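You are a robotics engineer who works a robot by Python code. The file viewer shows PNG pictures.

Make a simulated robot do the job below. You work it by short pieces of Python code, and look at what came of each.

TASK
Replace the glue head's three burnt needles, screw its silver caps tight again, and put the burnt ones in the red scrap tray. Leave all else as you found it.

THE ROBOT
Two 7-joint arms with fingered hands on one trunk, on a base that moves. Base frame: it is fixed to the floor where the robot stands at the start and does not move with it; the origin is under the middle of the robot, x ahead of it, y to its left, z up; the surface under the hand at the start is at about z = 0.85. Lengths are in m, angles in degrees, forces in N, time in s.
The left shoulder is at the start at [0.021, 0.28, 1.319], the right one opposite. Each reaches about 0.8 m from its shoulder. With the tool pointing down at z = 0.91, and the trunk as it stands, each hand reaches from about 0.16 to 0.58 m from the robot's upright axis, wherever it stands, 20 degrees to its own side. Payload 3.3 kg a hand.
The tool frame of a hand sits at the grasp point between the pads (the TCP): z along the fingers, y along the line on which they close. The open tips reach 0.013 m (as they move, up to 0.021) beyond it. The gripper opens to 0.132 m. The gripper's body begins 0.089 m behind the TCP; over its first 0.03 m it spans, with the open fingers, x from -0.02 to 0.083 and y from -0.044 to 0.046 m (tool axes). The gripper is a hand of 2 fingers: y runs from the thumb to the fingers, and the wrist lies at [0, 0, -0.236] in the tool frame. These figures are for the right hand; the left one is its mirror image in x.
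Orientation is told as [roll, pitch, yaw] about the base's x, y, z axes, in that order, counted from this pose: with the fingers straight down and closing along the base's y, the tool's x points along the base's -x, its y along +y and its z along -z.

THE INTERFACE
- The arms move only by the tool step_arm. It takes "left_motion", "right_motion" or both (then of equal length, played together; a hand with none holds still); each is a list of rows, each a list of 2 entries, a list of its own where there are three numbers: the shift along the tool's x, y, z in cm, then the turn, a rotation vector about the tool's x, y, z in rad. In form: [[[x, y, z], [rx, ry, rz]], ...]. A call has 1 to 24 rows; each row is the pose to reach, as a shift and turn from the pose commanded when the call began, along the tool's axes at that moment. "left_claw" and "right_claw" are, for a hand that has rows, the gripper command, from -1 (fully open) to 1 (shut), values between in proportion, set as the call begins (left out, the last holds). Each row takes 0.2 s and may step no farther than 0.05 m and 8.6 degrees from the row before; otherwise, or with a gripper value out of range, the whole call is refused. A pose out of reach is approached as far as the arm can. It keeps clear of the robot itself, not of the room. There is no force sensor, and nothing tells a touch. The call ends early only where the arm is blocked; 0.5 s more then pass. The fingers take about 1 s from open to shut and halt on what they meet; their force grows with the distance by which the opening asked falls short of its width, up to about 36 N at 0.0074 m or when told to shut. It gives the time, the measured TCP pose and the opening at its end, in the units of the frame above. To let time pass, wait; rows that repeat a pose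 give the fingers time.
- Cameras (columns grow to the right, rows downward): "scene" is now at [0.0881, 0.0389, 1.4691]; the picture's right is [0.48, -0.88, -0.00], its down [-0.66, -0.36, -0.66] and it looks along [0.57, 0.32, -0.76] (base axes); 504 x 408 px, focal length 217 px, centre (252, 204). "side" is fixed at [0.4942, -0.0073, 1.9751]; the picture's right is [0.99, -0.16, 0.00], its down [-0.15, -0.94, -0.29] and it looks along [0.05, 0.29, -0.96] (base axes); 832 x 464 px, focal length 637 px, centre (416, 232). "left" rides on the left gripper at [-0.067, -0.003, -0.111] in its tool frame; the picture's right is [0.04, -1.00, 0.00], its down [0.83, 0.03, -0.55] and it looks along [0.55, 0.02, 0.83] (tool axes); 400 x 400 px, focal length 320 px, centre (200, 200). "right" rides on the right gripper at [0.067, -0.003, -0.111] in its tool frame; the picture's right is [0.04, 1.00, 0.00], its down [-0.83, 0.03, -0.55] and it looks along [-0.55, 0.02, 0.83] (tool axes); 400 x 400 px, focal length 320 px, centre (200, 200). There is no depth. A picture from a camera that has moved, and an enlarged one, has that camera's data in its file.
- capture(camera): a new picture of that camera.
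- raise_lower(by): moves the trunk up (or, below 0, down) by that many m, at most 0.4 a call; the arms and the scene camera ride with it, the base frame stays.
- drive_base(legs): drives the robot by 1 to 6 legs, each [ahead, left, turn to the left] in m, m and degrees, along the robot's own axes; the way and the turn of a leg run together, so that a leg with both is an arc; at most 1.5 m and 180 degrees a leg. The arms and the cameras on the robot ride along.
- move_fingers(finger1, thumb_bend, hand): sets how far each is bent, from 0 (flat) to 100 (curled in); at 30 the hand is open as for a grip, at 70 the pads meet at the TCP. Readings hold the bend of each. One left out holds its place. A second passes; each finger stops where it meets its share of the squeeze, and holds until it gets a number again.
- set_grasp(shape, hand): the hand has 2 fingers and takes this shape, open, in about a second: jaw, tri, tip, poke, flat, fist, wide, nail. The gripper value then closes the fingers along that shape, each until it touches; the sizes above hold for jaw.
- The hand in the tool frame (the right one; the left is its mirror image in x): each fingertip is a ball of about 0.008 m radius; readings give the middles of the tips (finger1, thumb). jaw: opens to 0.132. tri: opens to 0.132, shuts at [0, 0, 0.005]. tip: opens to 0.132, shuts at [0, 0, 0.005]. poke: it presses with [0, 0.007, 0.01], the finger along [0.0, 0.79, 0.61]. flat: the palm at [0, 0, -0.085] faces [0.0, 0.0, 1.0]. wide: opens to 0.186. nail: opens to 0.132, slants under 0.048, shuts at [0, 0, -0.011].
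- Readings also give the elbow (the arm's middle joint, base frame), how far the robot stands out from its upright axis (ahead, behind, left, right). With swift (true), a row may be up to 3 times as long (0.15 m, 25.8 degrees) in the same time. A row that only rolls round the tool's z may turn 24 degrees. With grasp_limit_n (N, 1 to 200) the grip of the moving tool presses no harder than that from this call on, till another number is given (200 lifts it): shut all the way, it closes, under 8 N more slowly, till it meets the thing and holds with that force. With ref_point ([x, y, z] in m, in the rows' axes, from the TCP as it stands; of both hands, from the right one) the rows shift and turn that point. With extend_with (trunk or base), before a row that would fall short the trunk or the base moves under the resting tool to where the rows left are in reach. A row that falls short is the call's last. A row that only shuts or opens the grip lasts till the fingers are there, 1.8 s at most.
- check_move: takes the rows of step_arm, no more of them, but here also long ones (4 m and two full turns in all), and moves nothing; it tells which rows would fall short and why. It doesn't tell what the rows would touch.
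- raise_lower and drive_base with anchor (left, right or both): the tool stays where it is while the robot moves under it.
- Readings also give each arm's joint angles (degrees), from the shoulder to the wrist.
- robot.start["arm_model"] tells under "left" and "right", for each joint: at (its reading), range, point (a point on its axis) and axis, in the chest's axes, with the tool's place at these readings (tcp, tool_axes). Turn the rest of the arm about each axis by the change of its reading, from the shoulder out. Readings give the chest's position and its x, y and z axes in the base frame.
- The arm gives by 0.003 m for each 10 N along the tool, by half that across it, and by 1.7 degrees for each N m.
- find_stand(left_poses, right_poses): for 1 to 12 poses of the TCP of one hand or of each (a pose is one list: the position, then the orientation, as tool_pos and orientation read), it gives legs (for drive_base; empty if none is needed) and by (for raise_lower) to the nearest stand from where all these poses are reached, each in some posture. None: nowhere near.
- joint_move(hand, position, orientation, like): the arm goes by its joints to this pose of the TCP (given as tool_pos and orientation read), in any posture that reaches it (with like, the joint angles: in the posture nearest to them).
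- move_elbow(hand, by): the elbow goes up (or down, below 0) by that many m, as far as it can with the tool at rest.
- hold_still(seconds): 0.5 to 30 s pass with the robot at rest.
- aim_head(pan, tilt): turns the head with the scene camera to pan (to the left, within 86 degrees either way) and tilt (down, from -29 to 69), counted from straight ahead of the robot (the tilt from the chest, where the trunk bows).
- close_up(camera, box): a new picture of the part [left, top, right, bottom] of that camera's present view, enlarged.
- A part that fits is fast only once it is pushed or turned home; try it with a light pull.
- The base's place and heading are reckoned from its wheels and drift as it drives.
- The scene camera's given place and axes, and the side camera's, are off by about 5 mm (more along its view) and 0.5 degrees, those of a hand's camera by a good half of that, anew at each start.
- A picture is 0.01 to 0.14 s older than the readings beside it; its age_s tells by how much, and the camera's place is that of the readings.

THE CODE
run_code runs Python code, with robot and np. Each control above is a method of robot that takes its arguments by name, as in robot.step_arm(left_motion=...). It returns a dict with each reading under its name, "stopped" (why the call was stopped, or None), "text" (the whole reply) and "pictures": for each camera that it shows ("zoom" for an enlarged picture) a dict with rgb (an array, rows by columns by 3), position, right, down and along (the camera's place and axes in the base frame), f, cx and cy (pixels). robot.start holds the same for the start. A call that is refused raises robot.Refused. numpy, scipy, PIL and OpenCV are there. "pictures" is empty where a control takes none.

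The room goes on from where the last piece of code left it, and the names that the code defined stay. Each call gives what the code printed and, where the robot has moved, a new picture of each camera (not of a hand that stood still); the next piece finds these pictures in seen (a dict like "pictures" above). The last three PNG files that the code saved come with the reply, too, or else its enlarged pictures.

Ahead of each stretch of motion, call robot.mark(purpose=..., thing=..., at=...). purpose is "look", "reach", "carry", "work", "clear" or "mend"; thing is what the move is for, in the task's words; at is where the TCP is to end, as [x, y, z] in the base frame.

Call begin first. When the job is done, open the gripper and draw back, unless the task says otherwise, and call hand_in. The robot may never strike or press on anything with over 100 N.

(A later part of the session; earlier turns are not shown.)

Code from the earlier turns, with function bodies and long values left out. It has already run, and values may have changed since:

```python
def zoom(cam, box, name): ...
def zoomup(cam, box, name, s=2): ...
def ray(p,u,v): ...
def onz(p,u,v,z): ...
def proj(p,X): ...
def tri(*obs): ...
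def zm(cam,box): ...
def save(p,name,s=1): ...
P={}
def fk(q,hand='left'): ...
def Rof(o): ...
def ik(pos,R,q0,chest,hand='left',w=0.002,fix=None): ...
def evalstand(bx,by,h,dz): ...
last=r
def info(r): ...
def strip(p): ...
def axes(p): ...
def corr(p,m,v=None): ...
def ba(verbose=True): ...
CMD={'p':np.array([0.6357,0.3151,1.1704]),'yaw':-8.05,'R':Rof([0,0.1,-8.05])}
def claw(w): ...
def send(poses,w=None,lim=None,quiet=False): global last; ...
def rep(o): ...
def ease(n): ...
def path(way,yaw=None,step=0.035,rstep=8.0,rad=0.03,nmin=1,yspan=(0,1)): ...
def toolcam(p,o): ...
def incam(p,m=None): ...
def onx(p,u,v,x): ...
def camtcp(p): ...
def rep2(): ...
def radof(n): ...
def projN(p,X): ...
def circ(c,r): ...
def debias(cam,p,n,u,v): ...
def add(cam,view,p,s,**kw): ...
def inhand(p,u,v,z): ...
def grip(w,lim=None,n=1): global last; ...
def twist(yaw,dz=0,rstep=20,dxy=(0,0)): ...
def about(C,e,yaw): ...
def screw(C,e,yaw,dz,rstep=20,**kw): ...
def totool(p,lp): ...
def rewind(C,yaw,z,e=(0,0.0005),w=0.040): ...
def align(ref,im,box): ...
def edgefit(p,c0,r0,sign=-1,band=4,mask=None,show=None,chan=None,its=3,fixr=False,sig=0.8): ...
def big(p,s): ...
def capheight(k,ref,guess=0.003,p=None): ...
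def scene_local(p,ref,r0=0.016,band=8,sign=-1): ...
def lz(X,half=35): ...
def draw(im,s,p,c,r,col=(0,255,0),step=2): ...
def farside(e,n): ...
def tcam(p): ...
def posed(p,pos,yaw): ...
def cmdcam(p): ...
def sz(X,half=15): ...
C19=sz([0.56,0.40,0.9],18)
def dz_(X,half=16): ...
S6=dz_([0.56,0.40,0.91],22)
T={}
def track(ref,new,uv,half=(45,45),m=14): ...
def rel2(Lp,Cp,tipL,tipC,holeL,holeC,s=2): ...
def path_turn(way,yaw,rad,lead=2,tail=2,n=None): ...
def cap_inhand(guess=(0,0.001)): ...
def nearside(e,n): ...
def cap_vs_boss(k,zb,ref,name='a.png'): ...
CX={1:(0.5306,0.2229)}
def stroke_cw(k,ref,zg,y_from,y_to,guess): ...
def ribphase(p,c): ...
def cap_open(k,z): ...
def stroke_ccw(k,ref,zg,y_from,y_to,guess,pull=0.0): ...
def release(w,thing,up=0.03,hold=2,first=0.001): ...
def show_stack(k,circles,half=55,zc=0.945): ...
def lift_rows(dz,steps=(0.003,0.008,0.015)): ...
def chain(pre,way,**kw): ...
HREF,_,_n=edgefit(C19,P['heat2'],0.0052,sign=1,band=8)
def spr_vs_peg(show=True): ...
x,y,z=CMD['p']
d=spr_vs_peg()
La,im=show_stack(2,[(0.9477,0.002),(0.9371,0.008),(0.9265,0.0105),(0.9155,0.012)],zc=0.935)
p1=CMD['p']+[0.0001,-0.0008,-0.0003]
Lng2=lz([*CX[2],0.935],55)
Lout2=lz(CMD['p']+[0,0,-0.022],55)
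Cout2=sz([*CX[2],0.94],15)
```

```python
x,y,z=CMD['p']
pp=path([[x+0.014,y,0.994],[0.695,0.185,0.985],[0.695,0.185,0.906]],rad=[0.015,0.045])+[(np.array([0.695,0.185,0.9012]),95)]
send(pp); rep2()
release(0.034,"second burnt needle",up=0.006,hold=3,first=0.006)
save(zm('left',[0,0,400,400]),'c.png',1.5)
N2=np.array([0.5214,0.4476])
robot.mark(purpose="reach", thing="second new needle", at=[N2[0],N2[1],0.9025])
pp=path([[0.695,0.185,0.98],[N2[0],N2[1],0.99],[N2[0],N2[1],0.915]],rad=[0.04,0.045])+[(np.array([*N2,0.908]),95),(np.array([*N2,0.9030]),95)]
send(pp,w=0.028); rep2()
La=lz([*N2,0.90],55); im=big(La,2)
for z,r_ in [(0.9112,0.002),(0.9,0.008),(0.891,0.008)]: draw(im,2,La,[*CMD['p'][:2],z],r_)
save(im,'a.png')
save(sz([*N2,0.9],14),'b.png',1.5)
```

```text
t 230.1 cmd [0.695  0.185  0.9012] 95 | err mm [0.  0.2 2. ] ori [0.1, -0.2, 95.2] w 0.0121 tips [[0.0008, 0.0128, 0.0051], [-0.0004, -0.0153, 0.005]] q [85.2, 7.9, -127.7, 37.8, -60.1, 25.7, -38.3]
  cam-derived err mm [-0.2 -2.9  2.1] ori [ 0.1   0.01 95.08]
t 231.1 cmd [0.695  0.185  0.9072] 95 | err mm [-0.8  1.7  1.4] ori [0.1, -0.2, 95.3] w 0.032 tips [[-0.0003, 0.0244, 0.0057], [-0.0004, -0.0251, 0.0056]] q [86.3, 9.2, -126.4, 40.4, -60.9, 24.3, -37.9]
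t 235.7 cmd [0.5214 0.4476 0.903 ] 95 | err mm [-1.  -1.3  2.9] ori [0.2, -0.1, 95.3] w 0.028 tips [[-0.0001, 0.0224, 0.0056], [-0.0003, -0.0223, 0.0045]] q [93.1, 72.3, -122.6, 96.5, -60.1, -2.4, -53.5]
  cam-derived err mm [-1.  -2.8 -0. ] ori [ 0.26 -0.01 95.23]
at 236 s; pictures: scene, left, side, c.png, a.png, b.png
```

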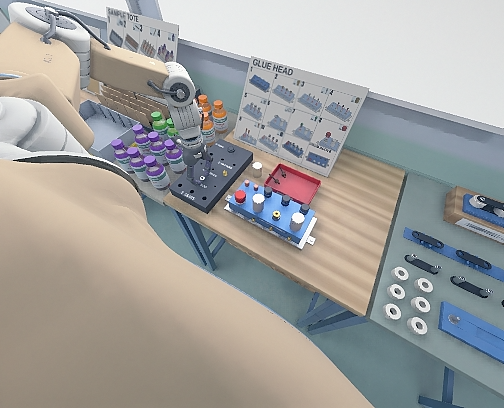

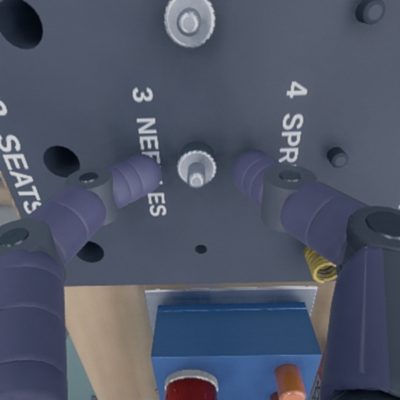

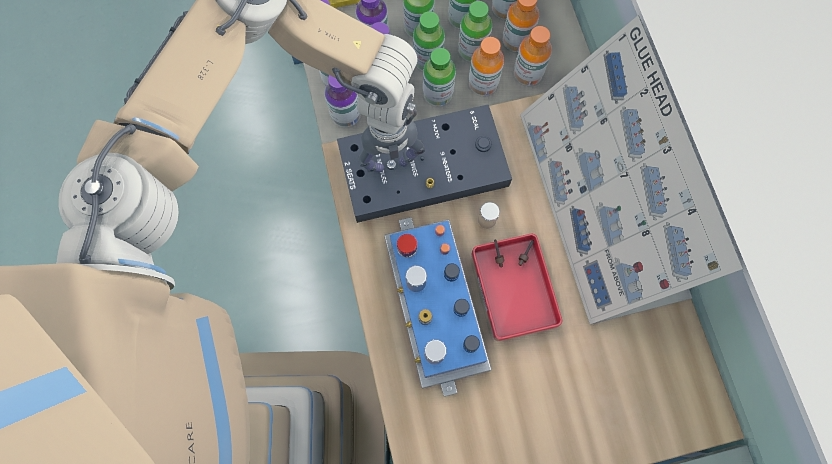

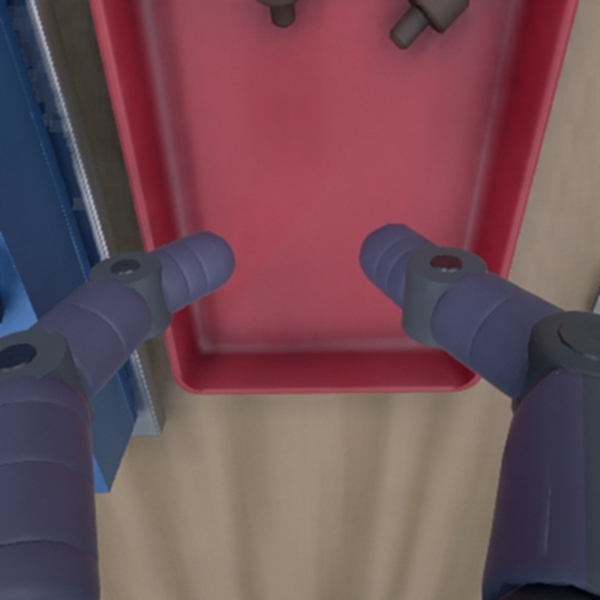

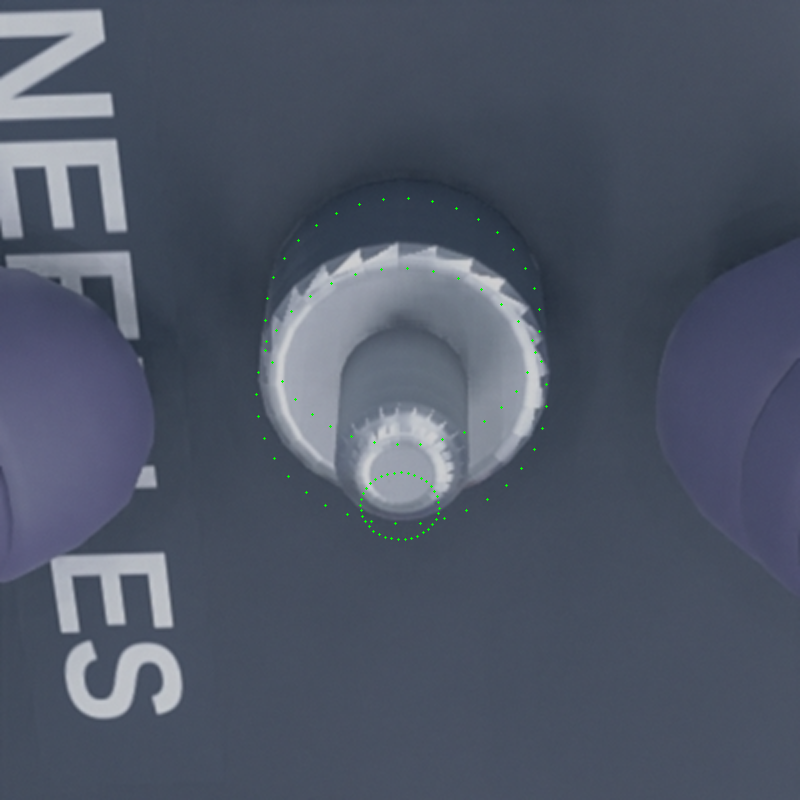

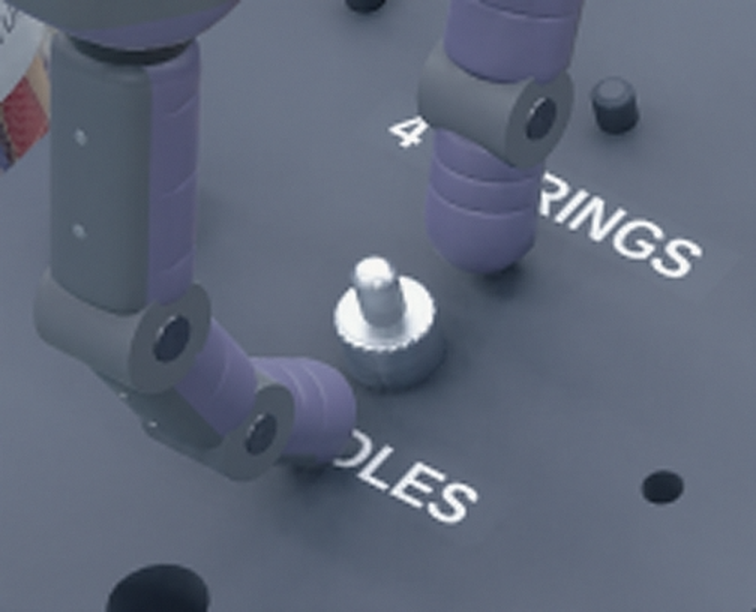

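```python
p1=CMD['p']+[0.0,0.0014,0.0004]
send([(p1,95),(p1+[0,0,-0.0010],95)]); rep2()
La=lz([*N2,0.90],55); im=big(La,2)
for z,r_ in [(0.9112,0.002),(0.9,0.008),(0.891,0.008)]: draw(im,2,La,[*CMD['p'][:2],z],r_)
save(im,'a.png')
save(dz_([0.70,0.22,0.86],40),'b.png',1.5); save(sz([0.70,0.22,0.87],22),'c.png',1.5)
```

```text
t 236.5 cmd [0.5214 0.449  0.9024] 95 | err mm [-0.1 -0.1  1.9] ori [0.2, -0.1, 95.2] w 0.0281 tips [[-0.0001, 0.0224, 0.0056], [-0.0003, -0.0223, 0.0045]] q [92.9, 72.4, -122.7, 96.0, -59.9, -2.3, -54.1]
  cam-derived err mm [-1.3 -1.7  1.6] ori [ 0.37  0.03 95.26]
at 237 s; pictures: scene, side, a.png, b.png, c.png
```

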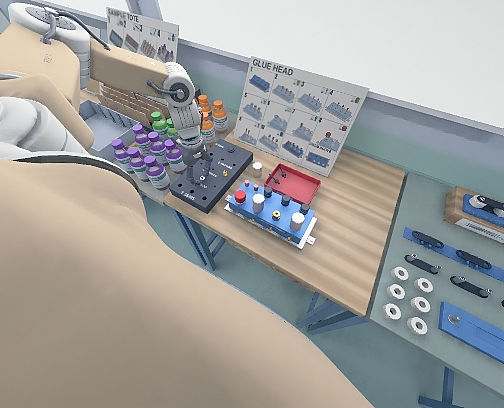

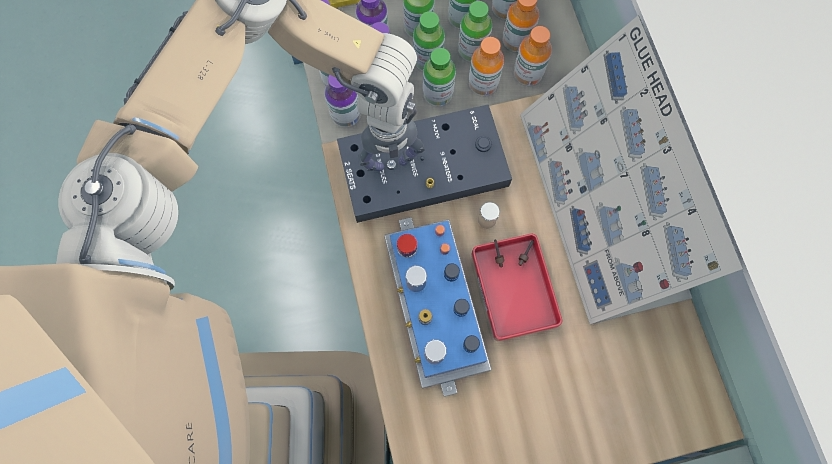

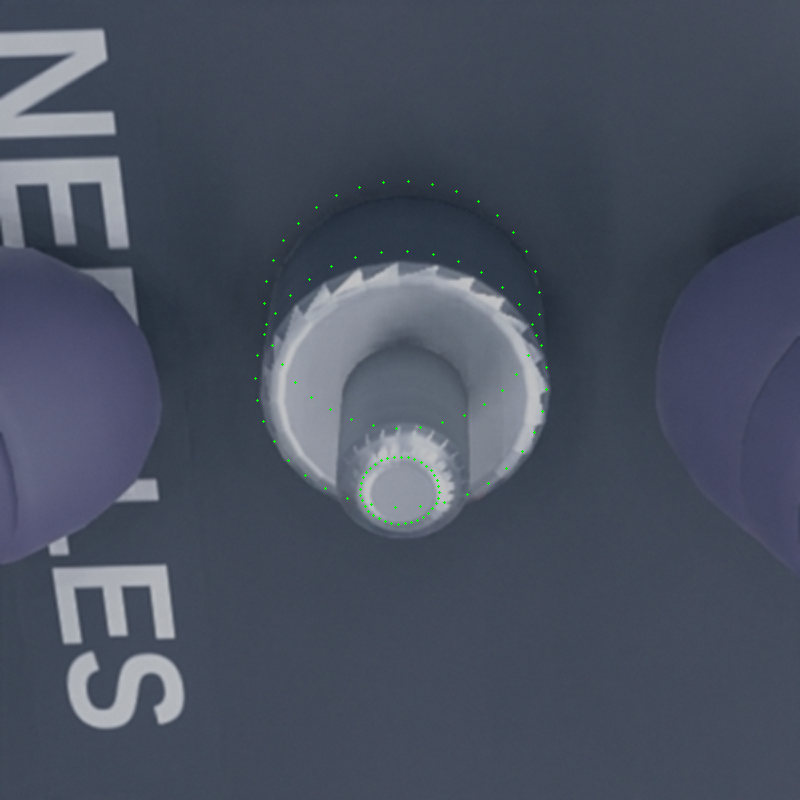

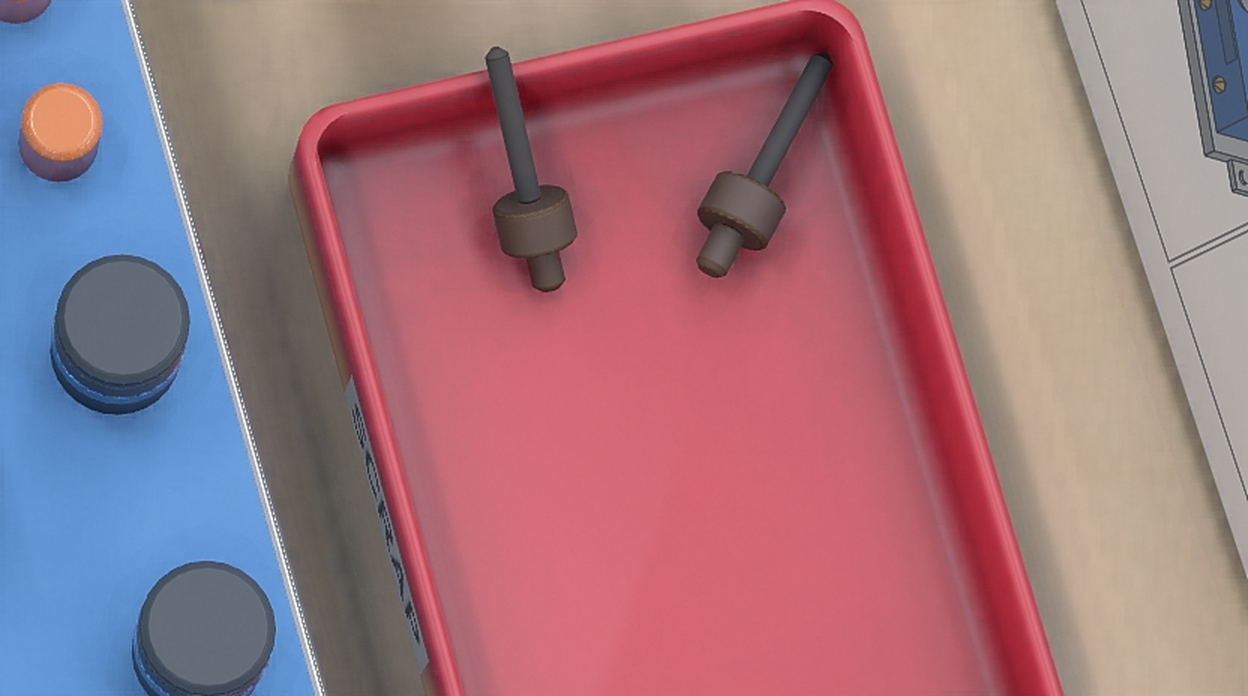

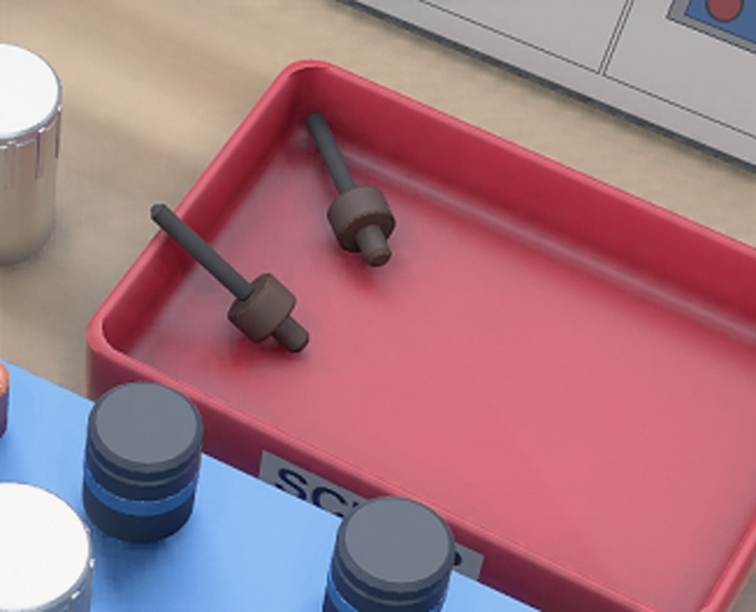

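```python
p1=CMD['p']+[0.0,-0.0004,-0.0004]
send([(p1,95)]*3,w=0,lim=10); rep2()
Lg=lz(CMD['p']+[0,0,-0.003],55)
robot.mark(purpose="carry", thing="second new needle, into its seat", at=[0.536,0.1616,0.938])
send(path([CMD['p']+[0,0,0.042]],step=0.009)); rep2()
La=lz(CMD['p']+[0,0,-0.022],55)
save(np.hstack([Lg['rgb'],La['rgb']]),'a.png',2)
```

```text
t 238.0 cmd [0.5214 0.4486 0.902 ] 95 | err mm [ 0.6 -0.6  2.3] ori [0.1, -0.1, 95.2] w 0.0143 tips [[-0.0003, 0.013, 0.0041], [0.0, -0.0146, 0.005]] q [92.8, 72.4, -122.7, 96.0, -59.8, -2.3, -54.1]
  cam-derived err mm [-0.7 -2.1  1.2] ori [ 0.15  0.1  95.14]
t 239.9 cmd [0.5214 0.4486 0.944 ] 95.0 | err mm [ 0.1 -1.   2.1] ori [0.1, -0.1, 95.2] w 0.0133 tips [[-0.0003, 0.0137, 0.0047], [0.0, -0.0146, 0.005]] q [99.3, 75.6, -119.4, 100.2, -69.2, -1.4, -53.1]
  cam-derived err mm [-1.5 -1.7  0.4] ori [ 0.2   0.06 95.19]
at 240 s; pictures: scene, left, side, a.png
```

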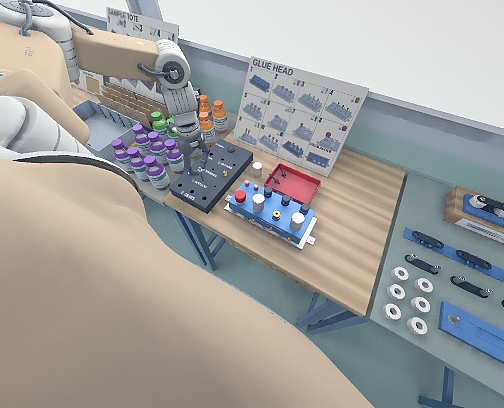

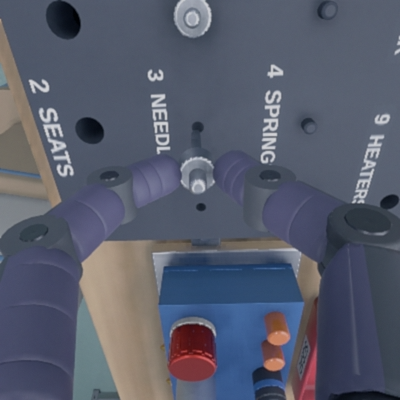

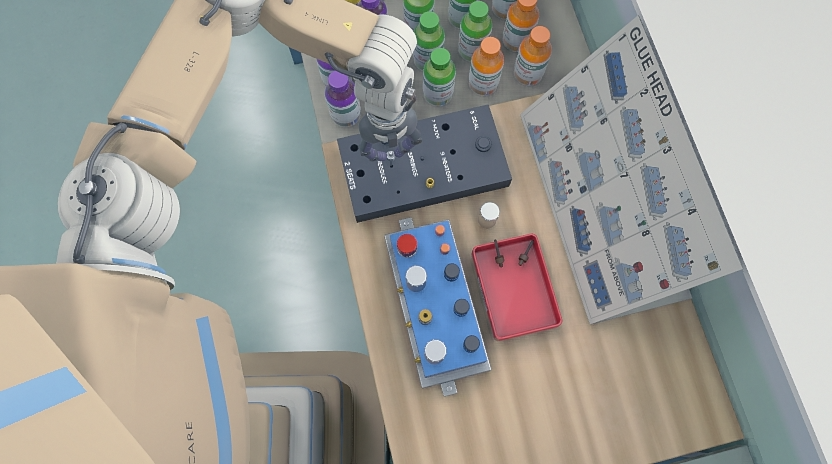

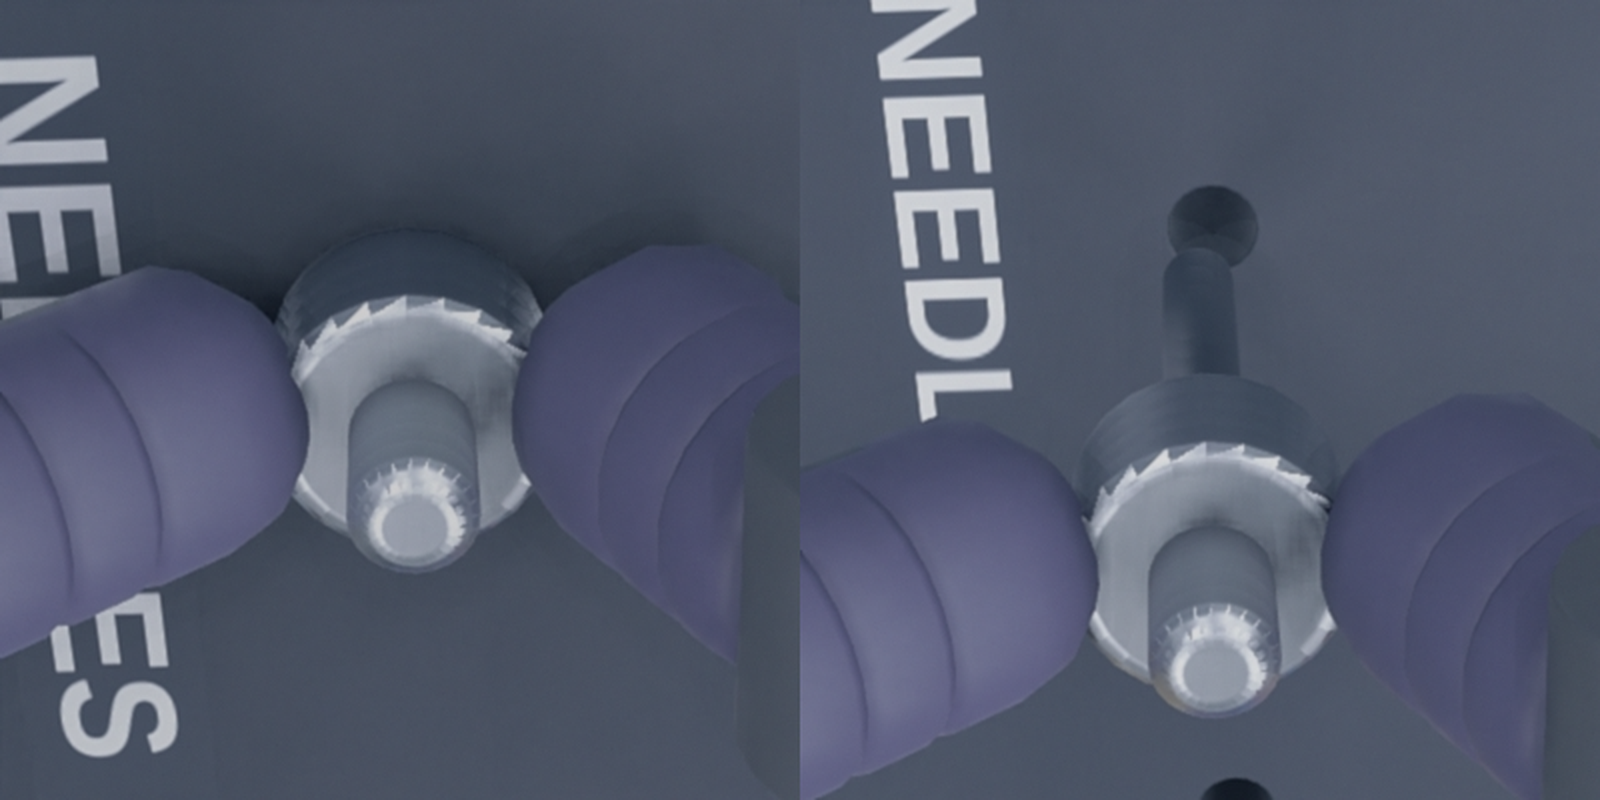

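```python
x,y,z=CMD['p']
send(path([[x,y,1.02],[0.5366,0.1624,1.022],[0.5366,0.1624,0.9745]],rad=[0.045,0.022],step=0.032)); rep2()
La=lz(CMD['p']+[0,0,-0.022],55); save(La,'a.png',2)
Cs=sz([*CX[2],0.94],15); Cs['posed']=True; save(Cs,'b.png',2)
```

```text
t 243.6 cmd [0.5366 0.1624 0.9745] 95.0 | err mm [-0.2 -1.   1. ] ori [0.2, -0.2, 95.2] w 0.0132 tips [[-0.0003, 0.0137, 0.0047], [0.0, -0.0146, 0.005]] q [102.6, 27.7, -118.3, 110.0, -65.4, 2.8, 3.3]
  cam-derived err mm [ 0.2 -1.6  0.9] ori [ 0.31 -0.08 95.21]
at 244 s; pictures: scene, left, side, a.png, b.png
```

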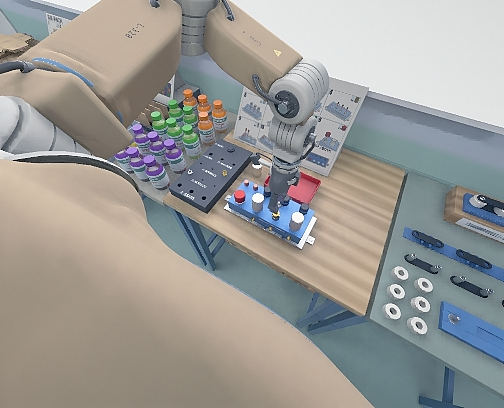

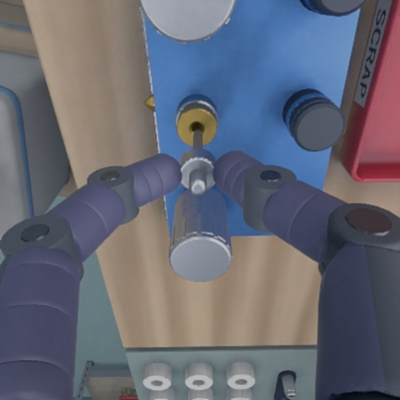

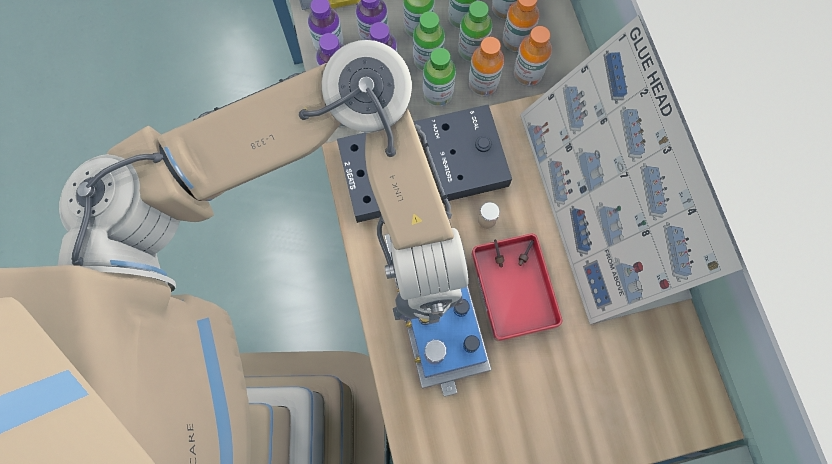

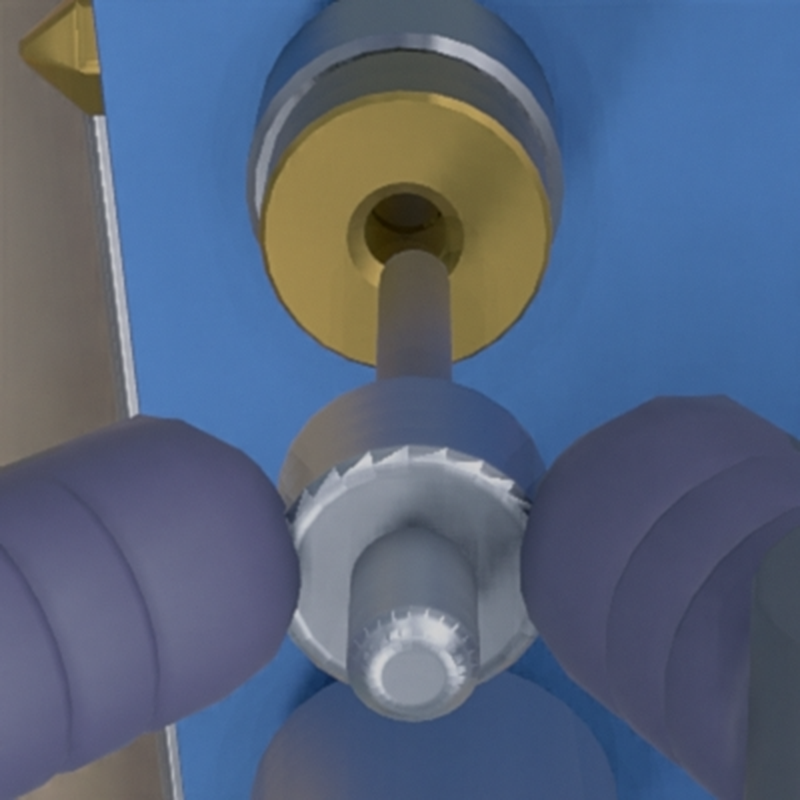

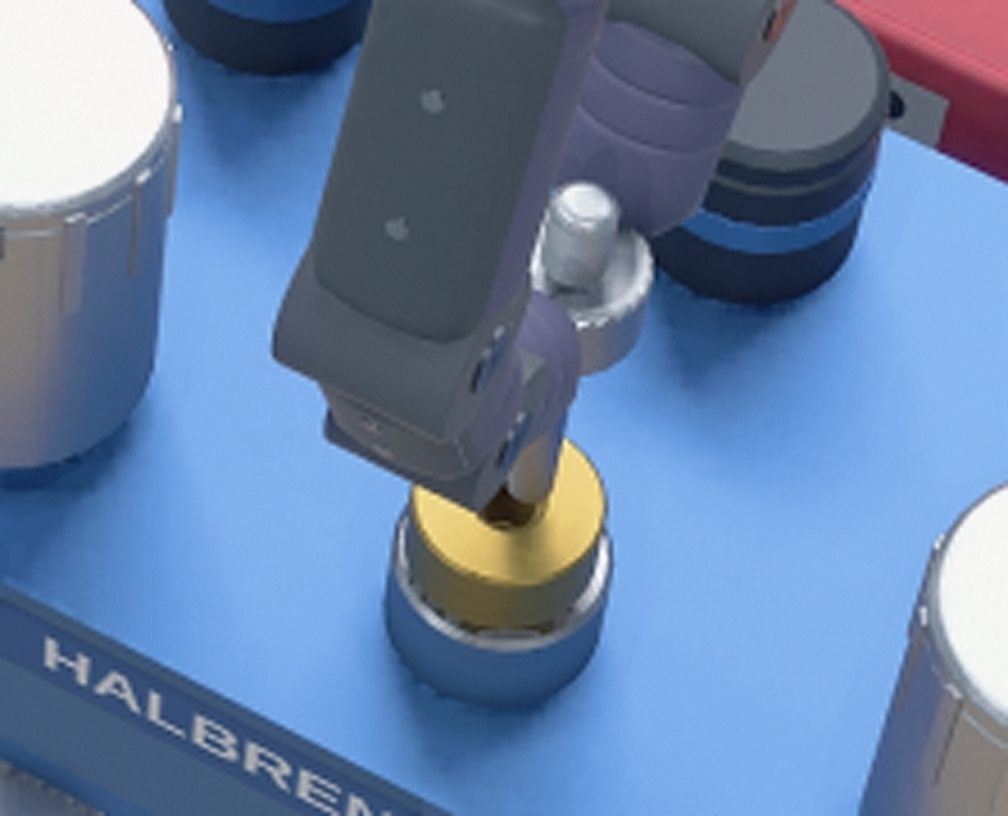

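```python
d=rel2(La,Cs,(415,283),(531,484),(406,237),(510,503))
dp=rel2(La,Cs,(412,675),(585,203),(406,237),(510,503))
x,y,z=CMD['p']; x1,y1=x-d[0]*0.8,y-d[1]*0.8
assert np.linalg.norm(d[:2])<0.003
send([([x1,y1,z-0.0005],95),([x1,y1,z-0.002],95)]); rep2()
La=lz(CMD['p']+[0,0,-0.022],55); save(La,'a.png',2)
Cs=sz([*CX[2],0.94],15); Cs['posed']=True; save(Cs,'b.png',2)
```

```text
hole [0.5367 0.1617 0.923 ] tip-hole mm [ 0.75 -1.66  4.51] [0.1  0.11]
hole [0.5367 0.1617 0.923 ] tip-hole mm [ 0.84 -1.67 57.73] [0.1  0.29]
t 245.1 cmd [0.536  0.1637 0.9725] 95 | err mm [0.1 0.2 1.7] ori [0.1, -0.2, 95.2] w 0.0132 tips [[-0.0003, 0.0137, 0.0047], [0.0, -0.0146, 0.005]] q [102.3, 28.3, -118.5, 110.3, -65.2, 2.2, 3.0]
  cam-derived err mm [-1.4  0.5  1.8] ori [ 0.17 -0.12 95.15]
at 245 s; pictures: scene, left, side, a.png, b.png
```

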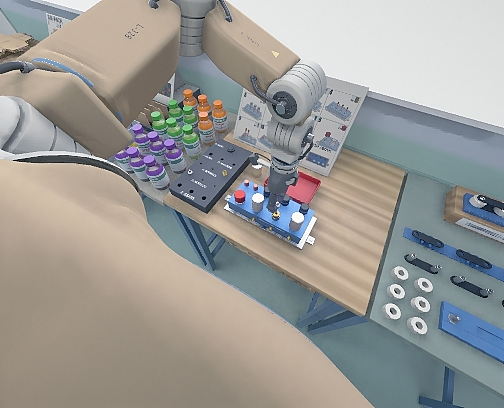

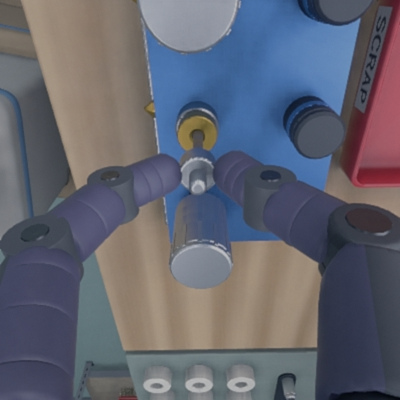

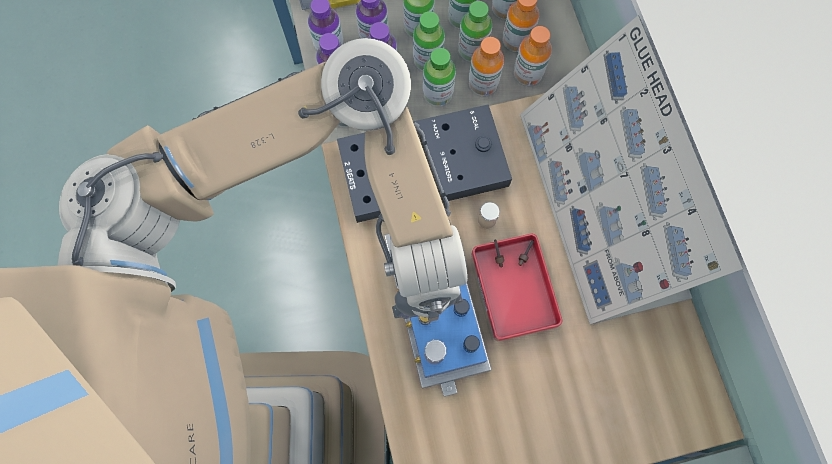

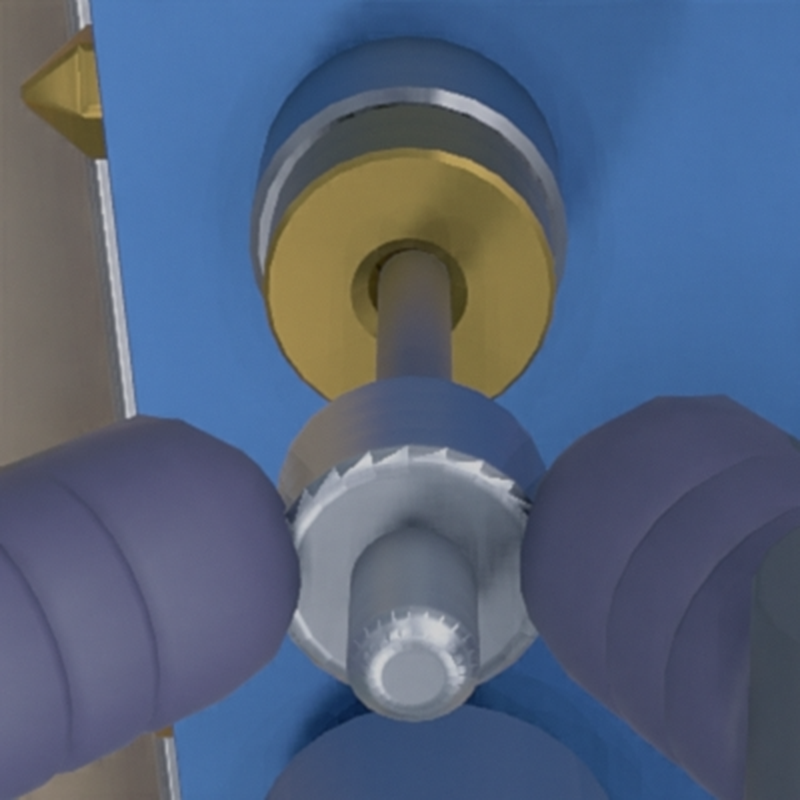

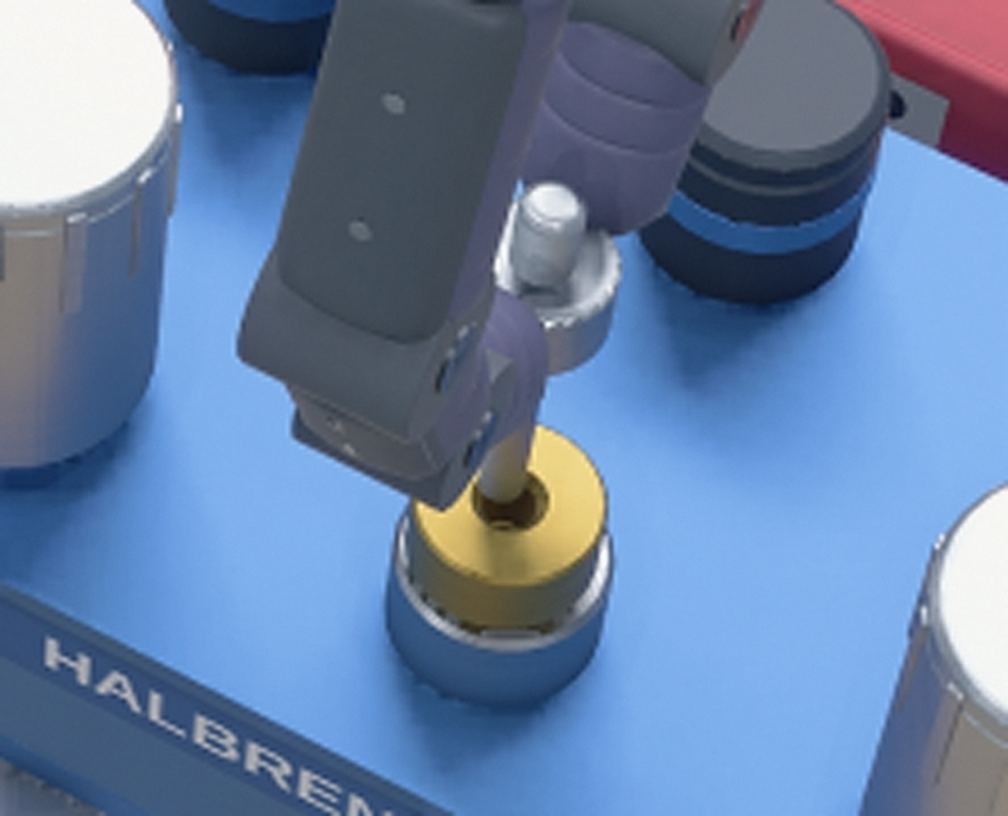

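```python
La=lz([*CX[2],0.93],35); Cs=sz([*CX[2],0.93],15)
save(La,'a.png',2); save(Cs,'b.png',2)
print(La['rgb'].shape,Cs['rgb'].shape)
```

```text
(400, 400, 3) (408, 504, 3)
at 245 s; pictures: a.png, b.png
```

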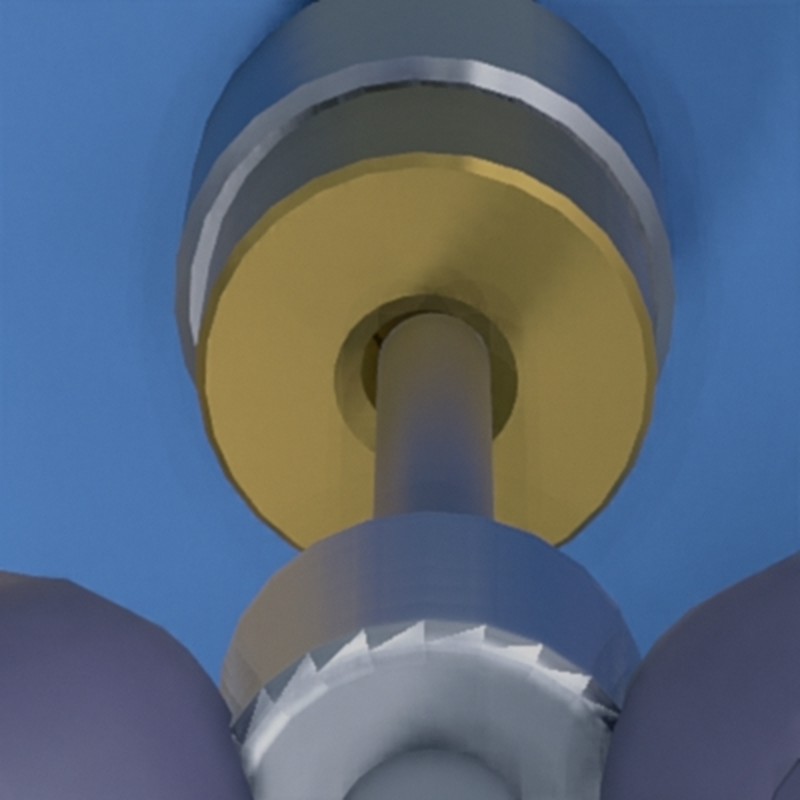

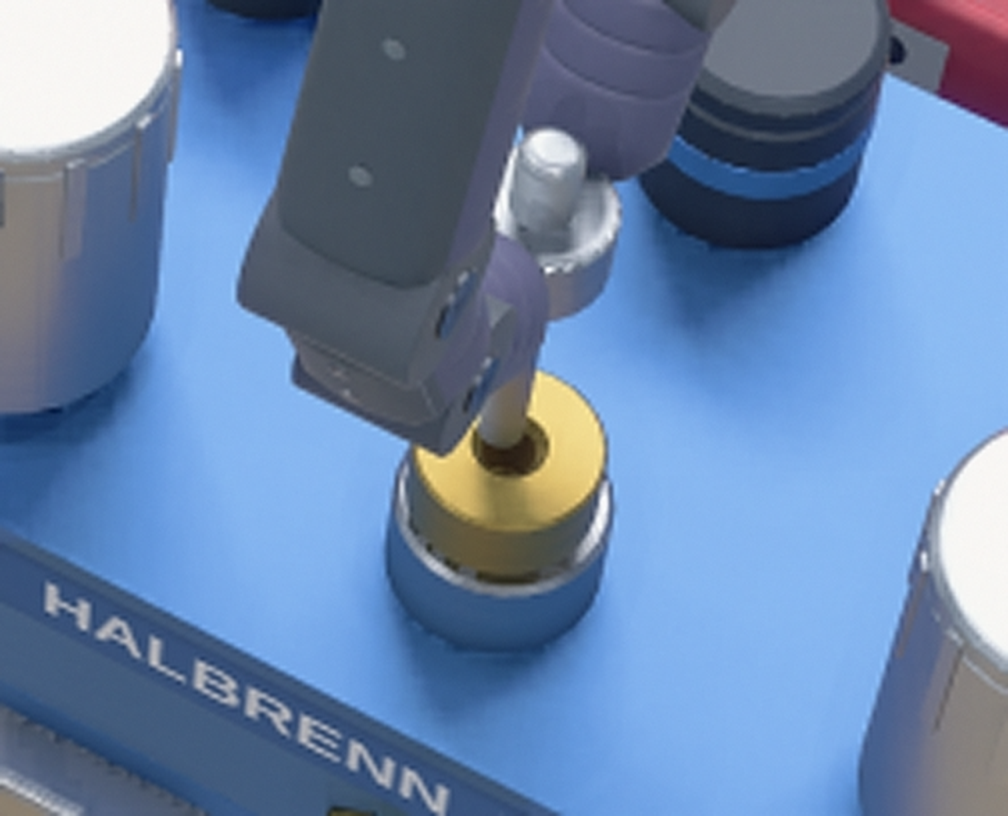

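```python
robot.mark(purpose="carry", thing="new needle into the second seat", at=[0.5358,0.1627,0.9372])
send([((0.5359,0.1629,0.972),95),((0.5358,0.1627,0.970),95),((0.5358,0.1627,0.9665),95)]); rep2()
La=lz([*CX[2],0.93],35); Cs=sz([*CX[2],0.93],15)
save(La,'a.png',2); save(Cs,'b.png',2)
```

```text
t 246.0 cmd [0.5358 0.1627 0.9665] 95 | err mm [-0.9 -0.1  0.7] ori [0.2, -0.2, 95.2] w 0.0132 tips [[-0.0003, 0.0137, 0.0047], [0.0, -0.0146, 0.005]] q [101.3, 27.9, -118.7, 109.8, -64.7, 1.4, 3.0]
  cam-derived err mm [-1.2 -0.4  0.2] ori [ 0.21 -0.08 95.18]
at 246 s; pictures: scene, left, side, a.png, b.png
```

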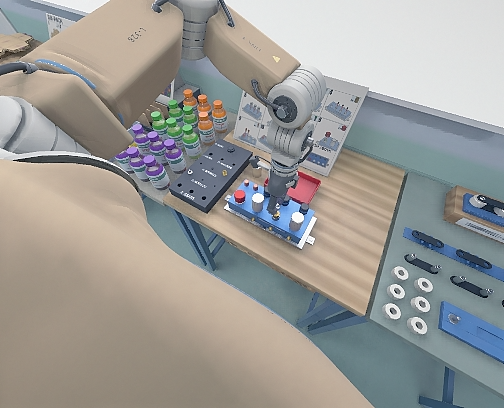

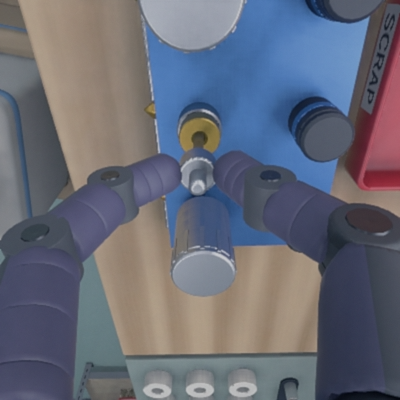

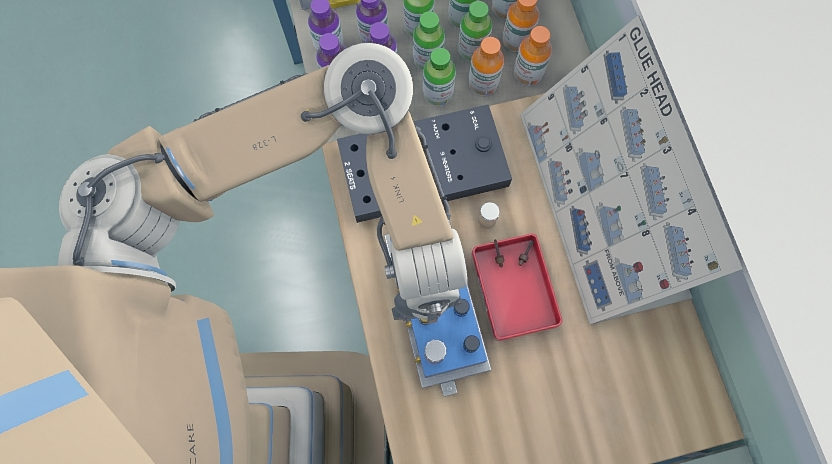

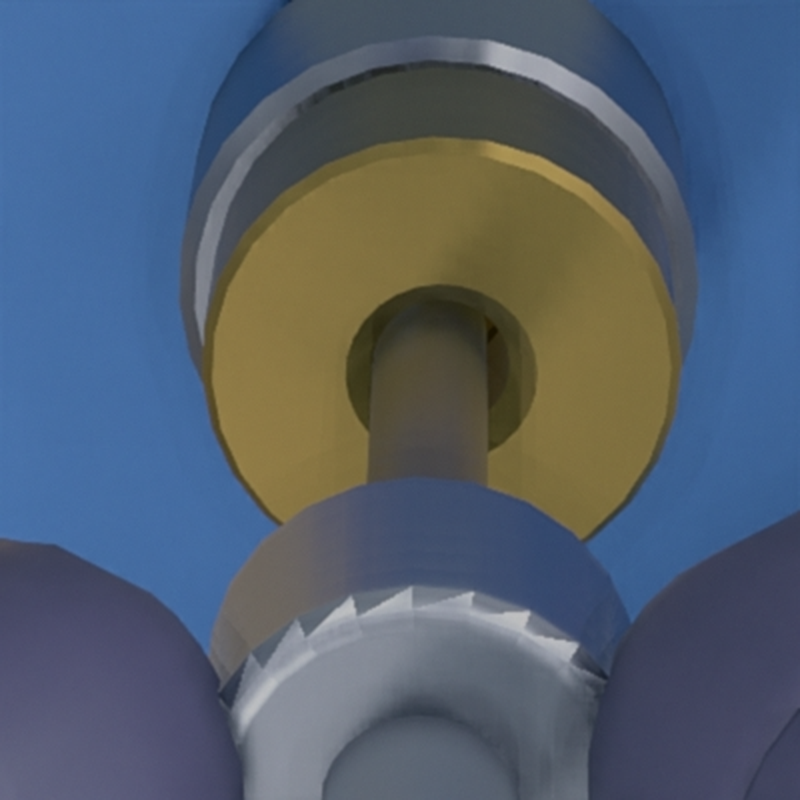

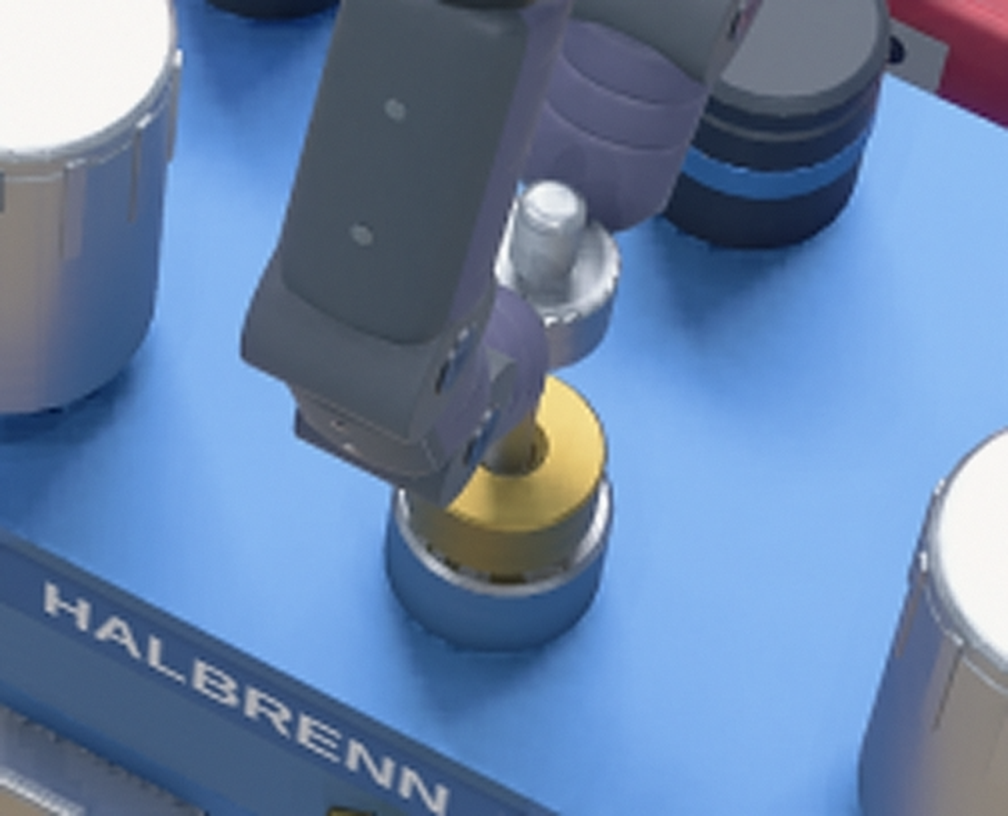

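```python
send(path([(0.5361,0.1622,0.950),(0.5361,0.1619,0.9372)],step=0.008)); rep2()
La=lz([*CX[2],0.93],45); Cs=sz([*CX[2],0.93],15)
save(La,'a.png',2); save(Cs,'b.png',2)
```

```text
t 247.5 cmd [0.5361 0.1619 0.9372] 95.0 | err mm [-1.   1.4  2.5] ori [0.1, -0.2, 95.2] w 0.0133 tips [[-0.0003, 0.0137, 0.0047], [0.0, -0.0146, 0.005]] q [97.1, 27.0, -120.0, 106.8, -62.5, -1.7, 1.0]
  cam-derived err mm [-0.8 -0.9  1.5] ori [ 0.19 -0.08 95.17]
at 247 s; pictures: scene, left, side, a.png, b.png
```

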